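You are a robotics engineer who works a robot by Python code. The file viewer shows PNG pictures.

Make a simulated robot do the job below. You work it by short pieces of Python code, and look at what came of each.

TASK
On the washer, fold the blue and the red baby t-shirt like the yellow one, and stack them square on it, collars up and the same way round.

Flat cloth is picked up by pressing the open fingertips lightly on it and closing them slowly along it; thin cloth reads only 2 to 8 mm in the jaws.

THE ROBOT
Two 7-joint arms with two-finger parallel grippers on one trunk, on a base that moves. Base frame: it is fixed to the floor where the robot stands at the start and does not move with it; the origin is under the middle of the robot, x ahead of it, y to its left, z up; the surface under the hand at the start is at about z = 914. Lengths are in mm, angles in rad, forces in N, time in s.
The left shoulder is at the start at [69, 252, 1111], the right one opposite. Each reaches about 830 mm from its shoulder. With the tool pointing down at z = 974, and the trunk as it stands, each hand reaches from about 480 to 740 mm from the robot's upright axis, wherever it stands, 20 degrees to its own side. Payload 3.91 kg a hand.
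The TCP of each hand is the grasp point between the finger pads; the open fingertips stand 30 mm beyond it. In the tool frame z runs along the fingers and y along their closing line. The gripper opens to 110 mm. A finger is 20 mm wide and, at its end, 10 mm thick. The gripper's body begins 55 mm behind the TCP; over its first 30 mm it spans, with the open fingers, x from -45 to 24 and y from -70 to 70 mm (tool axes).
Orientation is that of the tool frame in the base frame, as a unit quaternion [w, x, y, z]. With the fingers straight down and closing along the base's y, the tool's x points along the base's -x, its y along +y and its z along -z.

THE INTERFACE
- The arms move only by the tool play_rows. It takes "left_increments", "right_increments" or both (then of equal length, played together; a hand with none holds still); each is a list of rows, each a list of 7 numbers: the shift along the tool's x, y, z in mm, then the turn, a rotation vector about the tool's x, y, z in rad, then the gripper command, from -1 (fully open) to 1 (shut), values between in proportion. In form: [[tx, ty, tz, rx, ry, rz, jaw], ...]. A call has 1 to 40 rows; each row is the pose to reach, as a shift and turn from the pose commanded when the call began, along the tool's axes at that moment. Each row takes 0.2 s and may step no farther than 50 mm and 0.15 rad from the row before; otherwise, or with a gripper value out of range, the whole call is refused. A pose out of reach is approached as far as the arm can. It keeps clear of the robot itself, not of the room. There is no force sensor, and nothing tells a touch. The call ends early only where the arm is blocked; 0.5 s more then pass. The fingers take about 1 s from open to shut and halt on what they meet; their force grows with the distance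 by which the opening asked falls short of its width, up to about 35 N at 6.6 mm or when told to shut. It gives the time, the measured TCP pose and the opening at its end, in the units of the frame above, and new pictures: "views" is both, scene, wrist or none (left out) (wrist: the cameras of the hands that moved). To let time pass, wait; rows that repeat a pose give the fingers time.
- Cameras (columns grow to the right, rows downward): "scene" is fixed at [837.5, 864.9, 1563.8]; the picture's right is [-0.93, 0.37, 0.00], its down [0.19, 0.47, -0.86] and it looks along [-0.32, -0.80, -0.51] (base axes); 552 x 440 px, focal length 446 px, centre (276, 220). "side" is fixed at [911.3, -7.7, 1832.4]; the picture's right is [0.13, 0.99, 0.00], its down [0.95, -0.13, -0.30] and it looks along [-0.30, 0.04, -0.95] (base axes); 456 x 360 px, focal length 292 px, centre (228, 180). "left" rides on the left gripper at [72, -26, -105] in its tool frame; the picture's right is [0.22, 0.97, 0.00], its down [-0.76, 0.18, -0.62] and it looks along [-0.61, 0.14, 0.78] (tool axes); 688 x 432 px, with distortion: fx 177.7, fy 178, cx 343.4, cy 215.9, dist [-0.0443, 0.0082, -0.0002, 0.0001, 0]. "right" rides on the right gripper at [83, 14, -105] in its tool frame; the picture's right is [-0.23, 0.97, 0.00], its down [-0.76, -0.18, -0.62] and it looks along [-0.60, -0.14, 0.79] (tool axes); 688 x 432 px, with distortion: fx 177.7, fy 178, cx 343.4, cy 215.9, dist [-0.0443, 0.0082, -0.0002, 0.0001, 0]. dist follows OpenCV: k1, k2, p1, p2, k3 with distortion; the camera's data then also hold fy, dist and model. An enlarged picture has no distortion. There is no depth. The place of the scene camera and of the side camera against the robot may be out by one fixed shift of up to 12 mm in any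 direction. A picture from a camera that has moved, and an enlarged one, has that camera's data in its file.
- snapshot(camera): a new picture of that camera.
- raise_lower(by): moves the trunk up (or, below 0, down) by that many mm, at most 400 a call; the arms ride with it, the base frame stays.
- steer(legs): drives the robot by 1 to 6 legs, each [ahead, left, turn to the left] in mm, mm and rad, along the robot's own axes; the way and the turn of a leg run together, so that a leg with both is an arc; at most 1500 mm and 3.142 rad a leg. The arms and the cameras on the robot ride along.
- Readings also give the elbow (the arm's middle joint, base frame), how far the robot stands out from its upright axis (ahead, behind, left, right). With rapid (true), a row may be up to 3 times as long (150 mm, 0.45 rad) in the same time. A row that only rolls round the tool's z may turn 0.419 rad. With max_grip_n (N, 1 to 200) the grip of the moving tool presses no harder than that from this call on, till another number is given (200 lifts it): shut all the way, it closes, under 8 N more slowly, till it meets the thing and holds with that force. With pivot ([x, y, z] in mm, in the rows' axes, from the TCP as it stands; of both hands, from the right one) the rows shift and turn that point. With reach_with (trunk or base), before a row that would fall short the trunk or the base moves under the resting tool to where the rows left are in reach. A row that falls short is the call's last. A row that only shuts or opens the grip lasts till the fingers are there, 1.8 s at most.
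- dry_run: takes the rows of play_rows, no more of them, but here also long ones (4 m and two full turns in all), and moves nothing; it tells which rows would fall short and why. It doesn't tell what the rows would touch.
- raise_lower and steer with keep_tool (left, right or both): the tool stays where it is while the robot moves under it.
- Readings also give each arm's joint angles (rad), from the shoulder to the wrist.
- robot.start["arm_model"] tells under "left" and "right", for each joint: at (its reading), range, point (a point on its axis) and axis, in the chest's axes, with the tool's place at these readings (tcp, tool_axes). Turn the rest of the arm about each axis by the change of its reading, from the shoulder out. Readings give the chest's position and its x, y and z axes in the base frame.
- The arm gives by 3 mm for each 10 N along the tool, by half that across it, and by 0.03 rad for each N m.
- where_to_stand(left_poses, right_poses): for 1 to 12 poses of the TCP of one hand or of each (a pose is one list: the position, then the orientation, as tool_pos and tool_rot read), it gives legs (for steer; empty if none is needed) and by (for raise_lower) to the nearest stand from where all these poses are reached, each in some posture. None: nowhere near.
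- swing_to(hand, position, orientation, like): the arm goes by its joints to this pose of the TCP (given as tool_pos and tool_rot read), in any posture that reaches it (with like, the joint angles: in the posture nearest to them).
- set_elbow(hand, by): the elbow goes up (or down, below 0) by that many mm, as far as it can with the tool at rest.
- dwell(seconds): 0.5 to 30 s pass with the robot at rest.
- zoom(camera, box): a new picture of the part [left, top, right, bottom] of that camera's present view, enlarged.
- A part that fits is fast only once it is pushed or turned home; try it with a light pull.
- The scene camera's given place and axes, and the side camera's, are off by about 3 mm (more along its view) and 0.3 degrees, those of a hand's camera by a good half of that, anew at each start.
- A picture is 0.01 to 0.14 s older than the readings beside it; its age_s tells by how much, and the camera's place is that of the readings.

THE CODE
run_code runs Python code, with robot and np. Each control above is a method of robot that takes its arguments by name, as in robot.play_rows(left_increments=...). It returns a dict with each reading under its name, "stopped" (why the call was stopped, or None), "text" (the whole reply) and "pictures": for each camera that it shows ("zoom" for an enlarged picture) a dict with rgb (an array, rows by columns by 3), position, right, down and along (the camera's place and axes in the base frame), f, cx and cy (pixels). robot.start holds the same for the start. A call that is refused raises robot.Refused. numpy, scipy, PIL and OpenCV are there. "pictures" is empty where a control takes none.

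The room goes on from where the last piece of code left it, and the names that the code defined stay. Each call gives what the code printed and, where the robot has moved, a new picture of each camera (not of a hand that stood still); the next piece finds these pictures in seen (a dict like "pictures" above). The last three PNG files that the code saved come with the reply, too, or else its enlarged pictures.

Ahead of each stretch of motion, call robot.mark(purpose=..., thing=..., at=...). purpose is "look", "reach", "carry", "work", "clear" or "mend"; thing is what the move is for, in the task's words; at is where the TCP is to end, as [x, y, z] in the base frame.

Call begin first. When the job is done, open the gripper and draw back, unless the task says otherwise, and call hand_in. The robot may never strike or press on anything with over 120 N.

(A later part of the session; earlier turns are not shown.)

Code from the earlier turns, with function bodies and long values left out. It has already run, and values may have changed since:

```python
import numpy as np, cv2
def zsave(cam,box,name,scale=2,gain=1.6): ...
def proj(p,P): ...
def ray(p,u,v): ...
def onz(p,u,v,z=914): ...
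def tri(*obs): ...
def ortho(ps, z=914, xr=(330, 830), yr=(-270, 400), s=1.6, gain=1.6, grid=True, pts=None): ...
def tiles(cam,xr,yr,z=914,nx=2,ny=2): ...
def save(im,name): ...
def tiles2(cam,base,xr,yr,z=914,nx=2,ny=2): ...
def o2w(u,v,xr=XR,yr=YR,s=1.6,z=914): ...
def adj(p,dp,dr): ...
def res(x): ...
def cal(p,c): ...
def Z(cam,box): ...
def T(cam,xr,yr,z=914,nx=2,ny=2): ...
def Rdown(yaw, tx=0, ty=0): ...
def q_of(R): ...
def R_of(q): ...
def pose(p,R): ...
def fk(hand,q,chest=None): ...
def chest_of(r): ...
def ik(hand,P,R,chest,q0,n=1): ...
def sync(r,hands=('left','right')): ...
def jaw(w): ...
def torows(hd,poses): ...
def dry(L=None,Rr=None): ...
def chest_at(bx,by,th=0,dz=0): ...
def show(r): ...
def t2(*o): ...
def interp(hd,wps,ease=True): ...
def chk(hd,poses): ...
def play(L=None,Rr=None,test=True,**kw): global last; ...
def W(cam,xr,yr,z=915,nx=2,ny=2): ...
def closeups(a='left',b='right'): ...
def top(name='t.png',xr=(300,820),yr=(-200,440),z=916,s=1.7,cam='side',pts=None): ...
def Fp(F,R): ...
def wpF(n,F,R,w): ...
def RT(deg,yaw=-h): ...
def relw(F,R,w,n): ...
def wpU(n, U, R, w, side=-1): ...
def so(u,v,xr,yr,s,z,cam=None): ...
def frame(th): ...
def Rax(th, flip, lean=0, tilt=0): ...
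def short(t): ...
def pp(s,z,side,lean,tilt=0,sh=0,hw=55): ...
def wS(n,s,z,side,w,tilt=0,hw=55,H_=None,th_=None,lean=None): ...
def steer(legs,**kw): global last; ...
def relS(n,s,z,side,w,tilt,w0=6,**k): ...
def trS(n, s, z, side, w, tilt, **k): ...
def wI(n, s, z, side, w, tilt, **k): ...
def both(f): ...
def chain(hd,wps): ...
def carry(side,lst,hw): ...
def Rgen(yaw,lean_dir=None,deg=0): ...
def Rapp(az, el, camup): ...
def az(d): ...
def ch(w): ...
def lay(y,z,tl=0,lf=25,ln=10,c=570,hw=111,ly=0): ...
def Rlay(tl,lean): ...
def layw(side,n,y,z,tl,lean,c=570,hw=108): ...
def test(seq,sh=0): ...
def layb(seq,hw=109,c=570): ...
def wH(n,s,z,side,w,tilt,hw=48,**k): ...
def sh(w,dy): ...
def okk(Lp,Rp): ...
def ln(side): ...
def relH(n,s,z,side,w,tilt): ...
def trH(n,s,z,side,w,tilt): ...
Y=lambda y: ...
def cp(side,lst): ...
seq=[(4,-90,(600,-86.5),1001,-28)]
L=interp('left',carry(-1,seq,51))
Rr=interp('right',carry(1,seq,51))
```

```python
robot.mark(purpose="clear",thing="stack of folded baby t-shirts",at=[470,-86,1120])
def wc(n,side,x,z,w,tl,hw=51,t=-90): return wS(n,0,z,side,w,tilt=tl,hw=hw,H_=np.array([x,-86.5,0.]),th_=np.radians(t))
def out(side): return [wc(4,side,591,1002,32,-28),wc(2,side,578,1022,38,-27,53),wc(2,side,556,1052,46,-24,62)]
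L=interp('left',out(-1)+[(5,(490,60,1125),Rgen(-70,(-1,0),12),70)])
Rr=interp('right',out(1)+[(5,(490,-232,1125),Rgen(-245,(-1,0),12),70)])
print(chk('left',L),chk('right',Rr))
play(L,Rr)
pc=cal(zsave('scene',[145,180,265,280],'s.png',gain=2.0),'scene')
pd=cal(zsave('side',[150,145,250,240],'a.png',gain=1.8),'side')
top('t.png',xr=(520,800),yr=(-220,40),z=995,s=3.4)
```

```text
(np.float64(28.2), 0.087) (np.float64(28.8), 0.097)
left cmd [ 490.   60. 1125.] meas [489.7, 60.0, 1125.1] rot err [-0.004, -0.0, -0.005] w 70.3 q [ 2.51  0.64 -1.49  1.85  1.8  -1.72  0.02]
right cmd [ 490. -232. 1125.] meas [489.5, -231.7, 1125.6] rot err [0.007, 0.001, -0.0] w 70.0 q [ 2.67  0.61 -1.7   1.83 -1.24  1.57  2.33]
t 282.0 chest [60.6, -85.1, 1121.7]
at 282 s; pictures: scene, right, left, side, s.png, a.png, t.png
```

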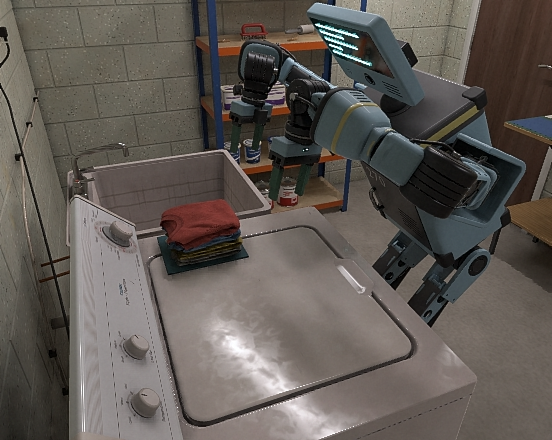

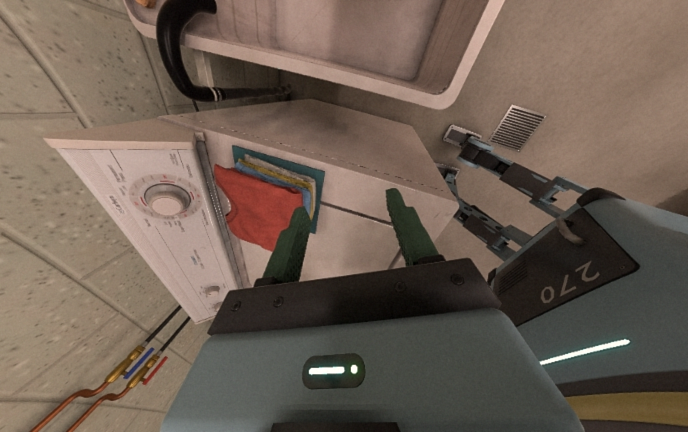

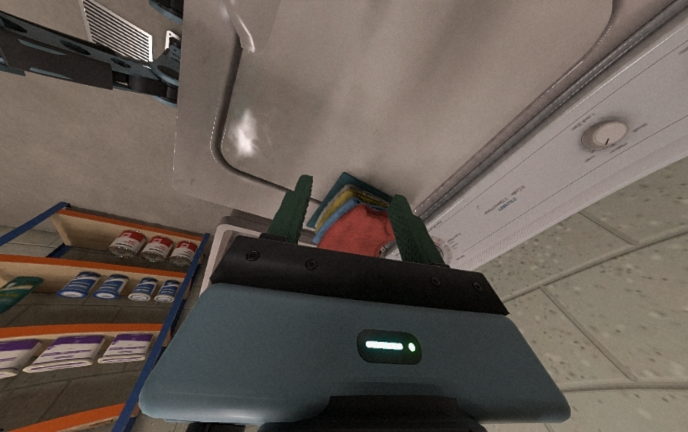

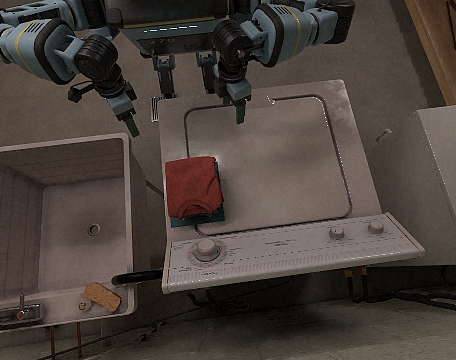

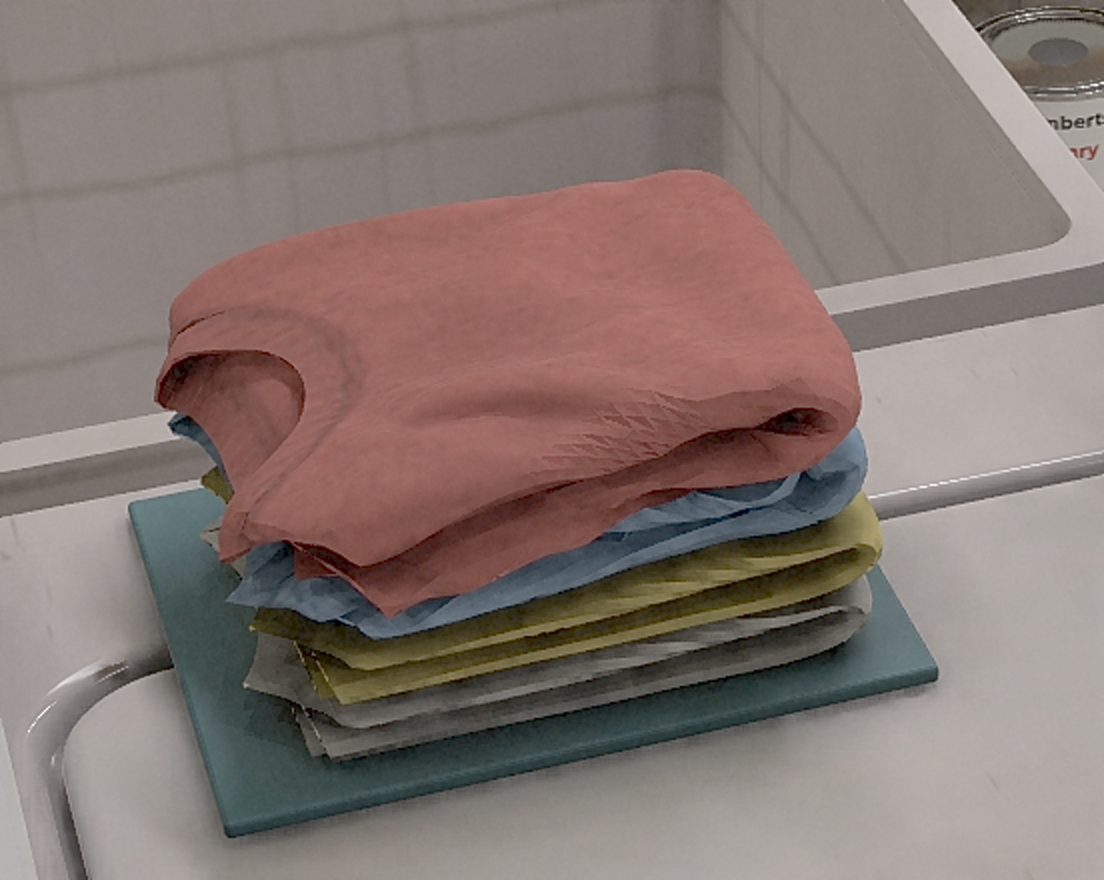

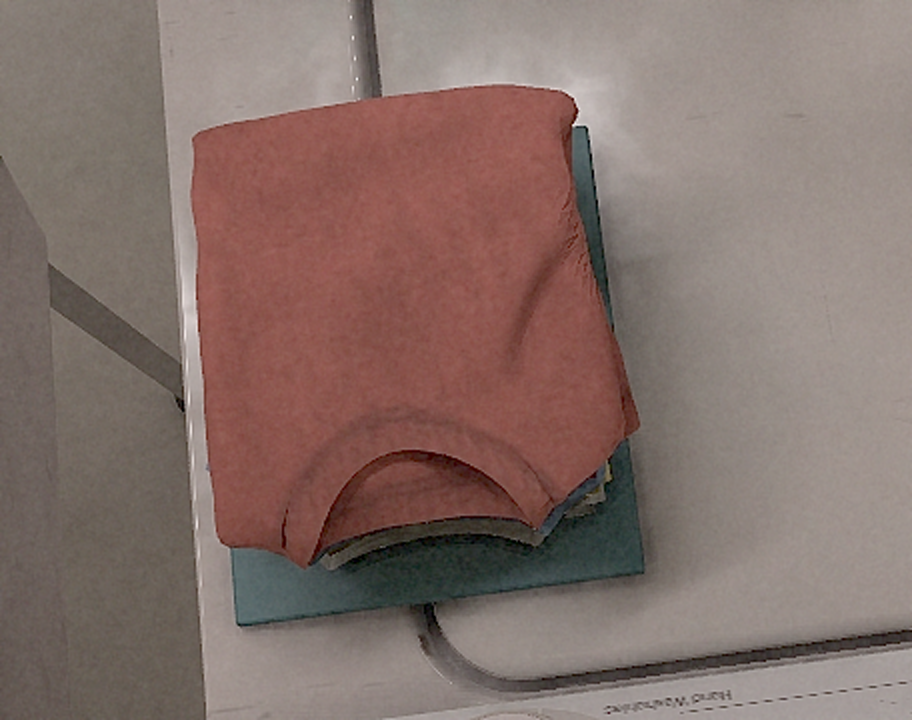

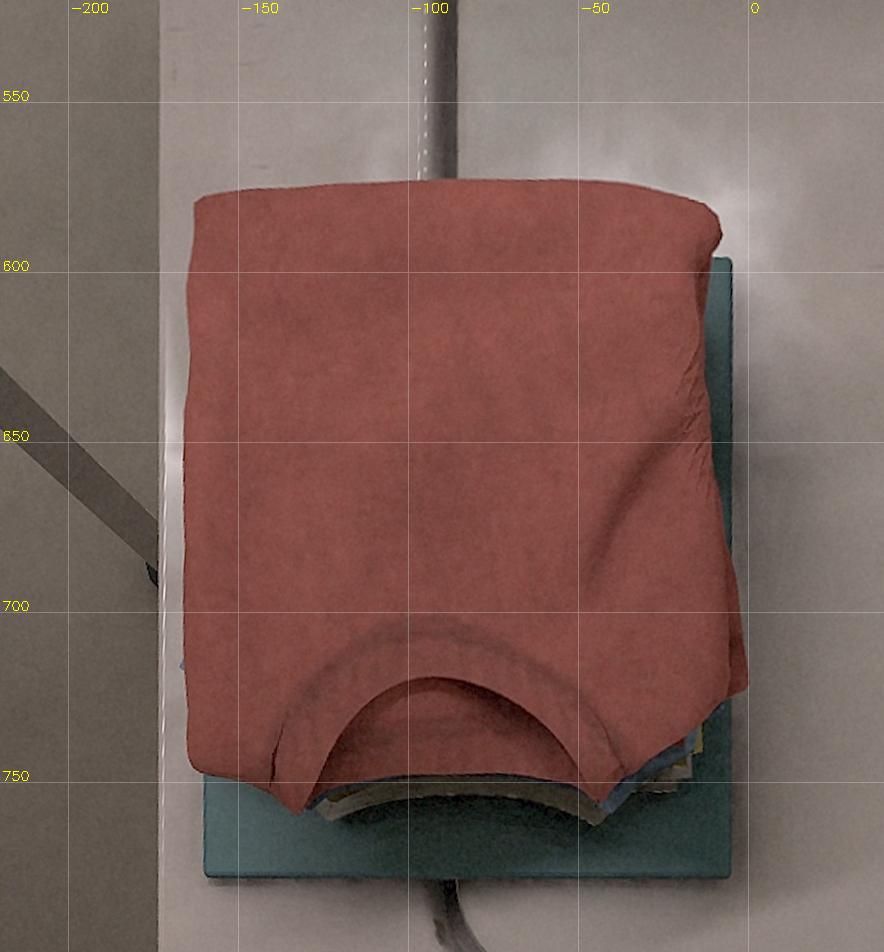

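```python
for n,a,b in [('collar front',(412,450),(303,400)),('tip -y',(306,567),(160,403)),('tip +y',(536,529),(221,560)),('hem +y',(638,428),(391,615)),('nose +y',(577,108),(852,390))]:
    print(n,t2((pd,*a),(pc,*b)))
robot.dwell(seconds=3)
pc2=cal(zsave('scene',[145,180,265,280],'s.png',gain=2.0),'scene')
print('change',np.abs(cv2.GaussianBlur(pc2['rgb'].astype(float),(0,0),2)-cv2.GaussianBlur(pc['rgb'].astype(float),(0,0),2)).max())
g=lambda im:np.clip((im/255.)**(1/1.4)*255,0,255).astype(np.uint8)
a=robot.start['pictures']['scene']['rgb']; b=robot.snapshot(camera='scene')['pictures']['scene']['rgb']
save(g(np.hstack([a,b])),'a.png')
a=robot.start['pictures']['side']['rgb']; b=robot.snapshot(camera='side')['pictures']['side']['rgb']
save(cv2.resize(g(np.hstack([a,b])),None,fx=1.5,fy=1.5,interpolation=cv2.INTER_CUBIC),'b.png')
```

```text
collar front (array([719.7, -88.1, 994.7]), [0.6, 0.6])
tip -y (array([ 754.6, -135.3,  974.3]), [0.3, 0.3])
tip +y (array([752.5, -45. , 976.2]), [0.1, 0.1])
hem +y (array([717. ,  -0.5, 977.4]), [0.9, 0.9])
nose +y (array([ 590. ,   -8.1, 1011.5]), [3.9, 3.9])
change 2.8066570567932967
at 285 s; pictures: scene, side, s.png, a.png, b.png
```

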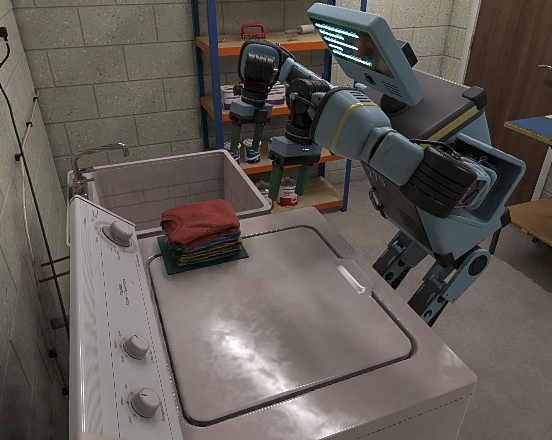

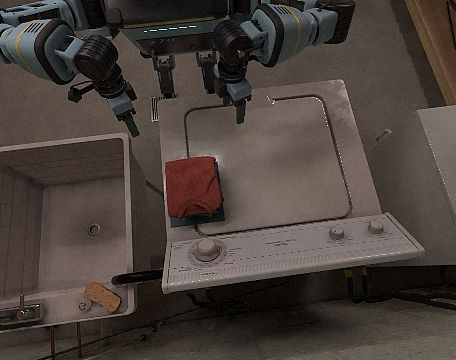

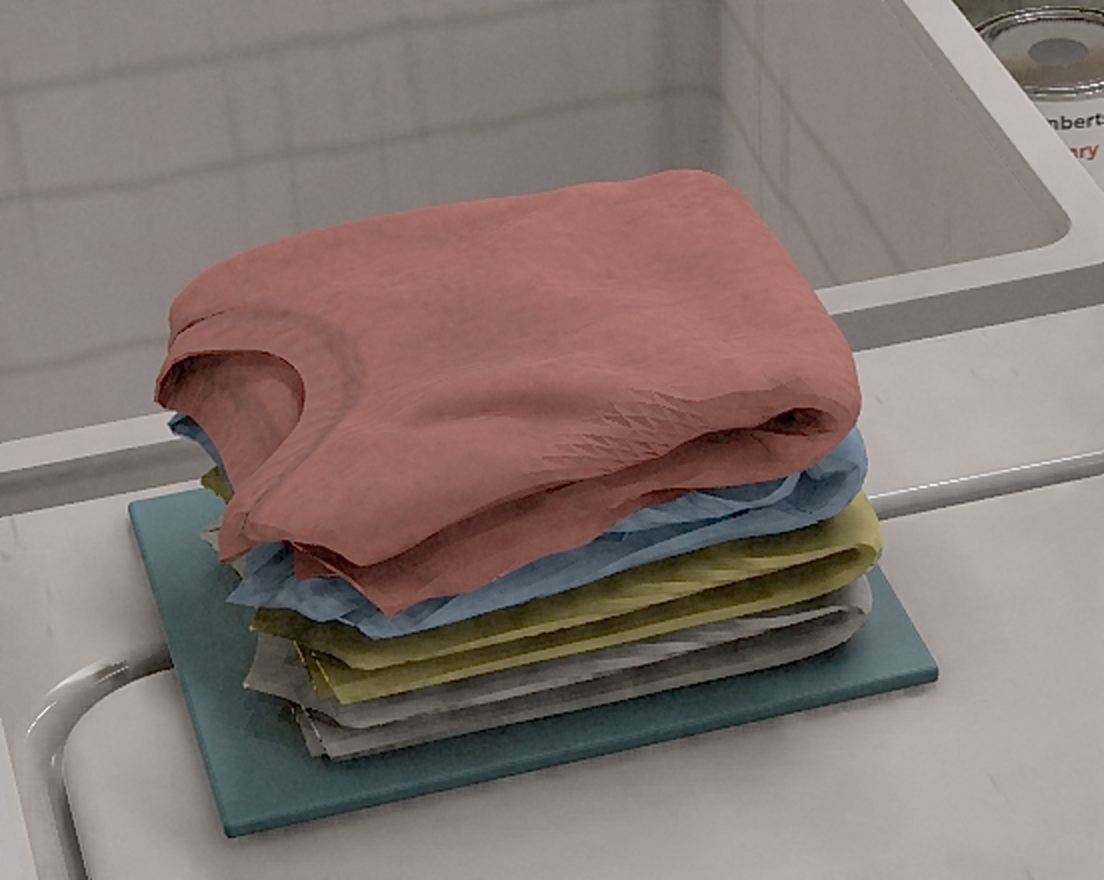

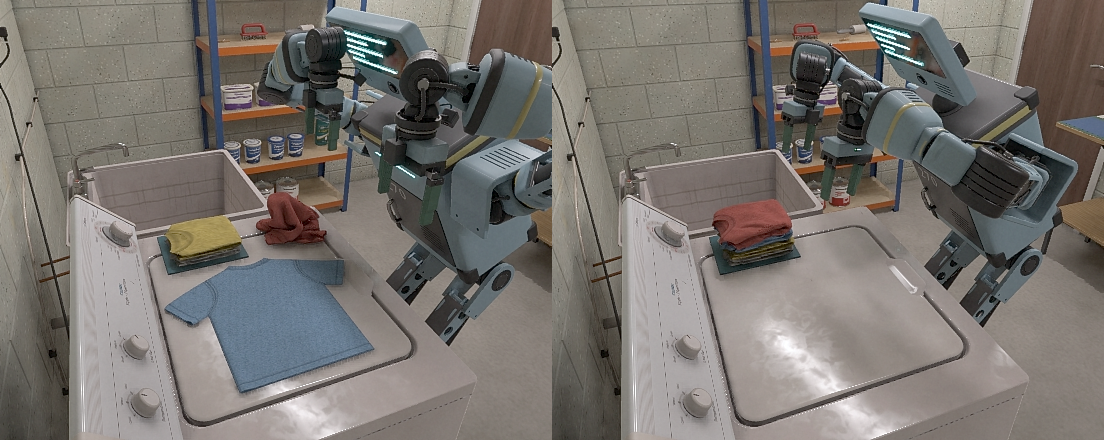

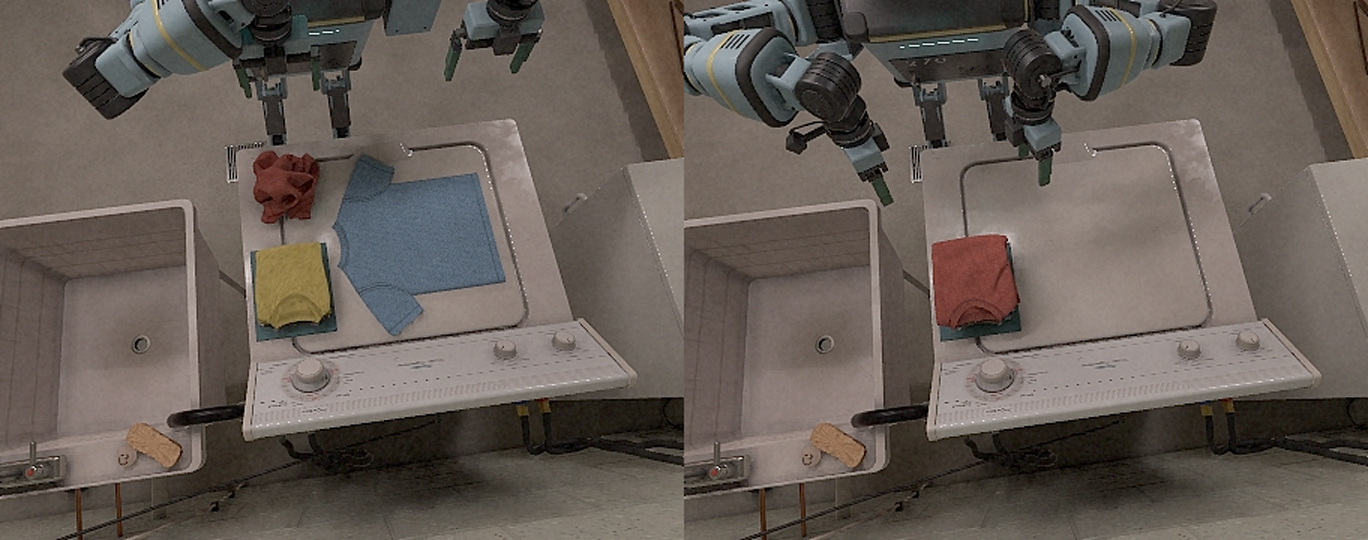

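Request:
hand_in()

```text
Handed in.
```

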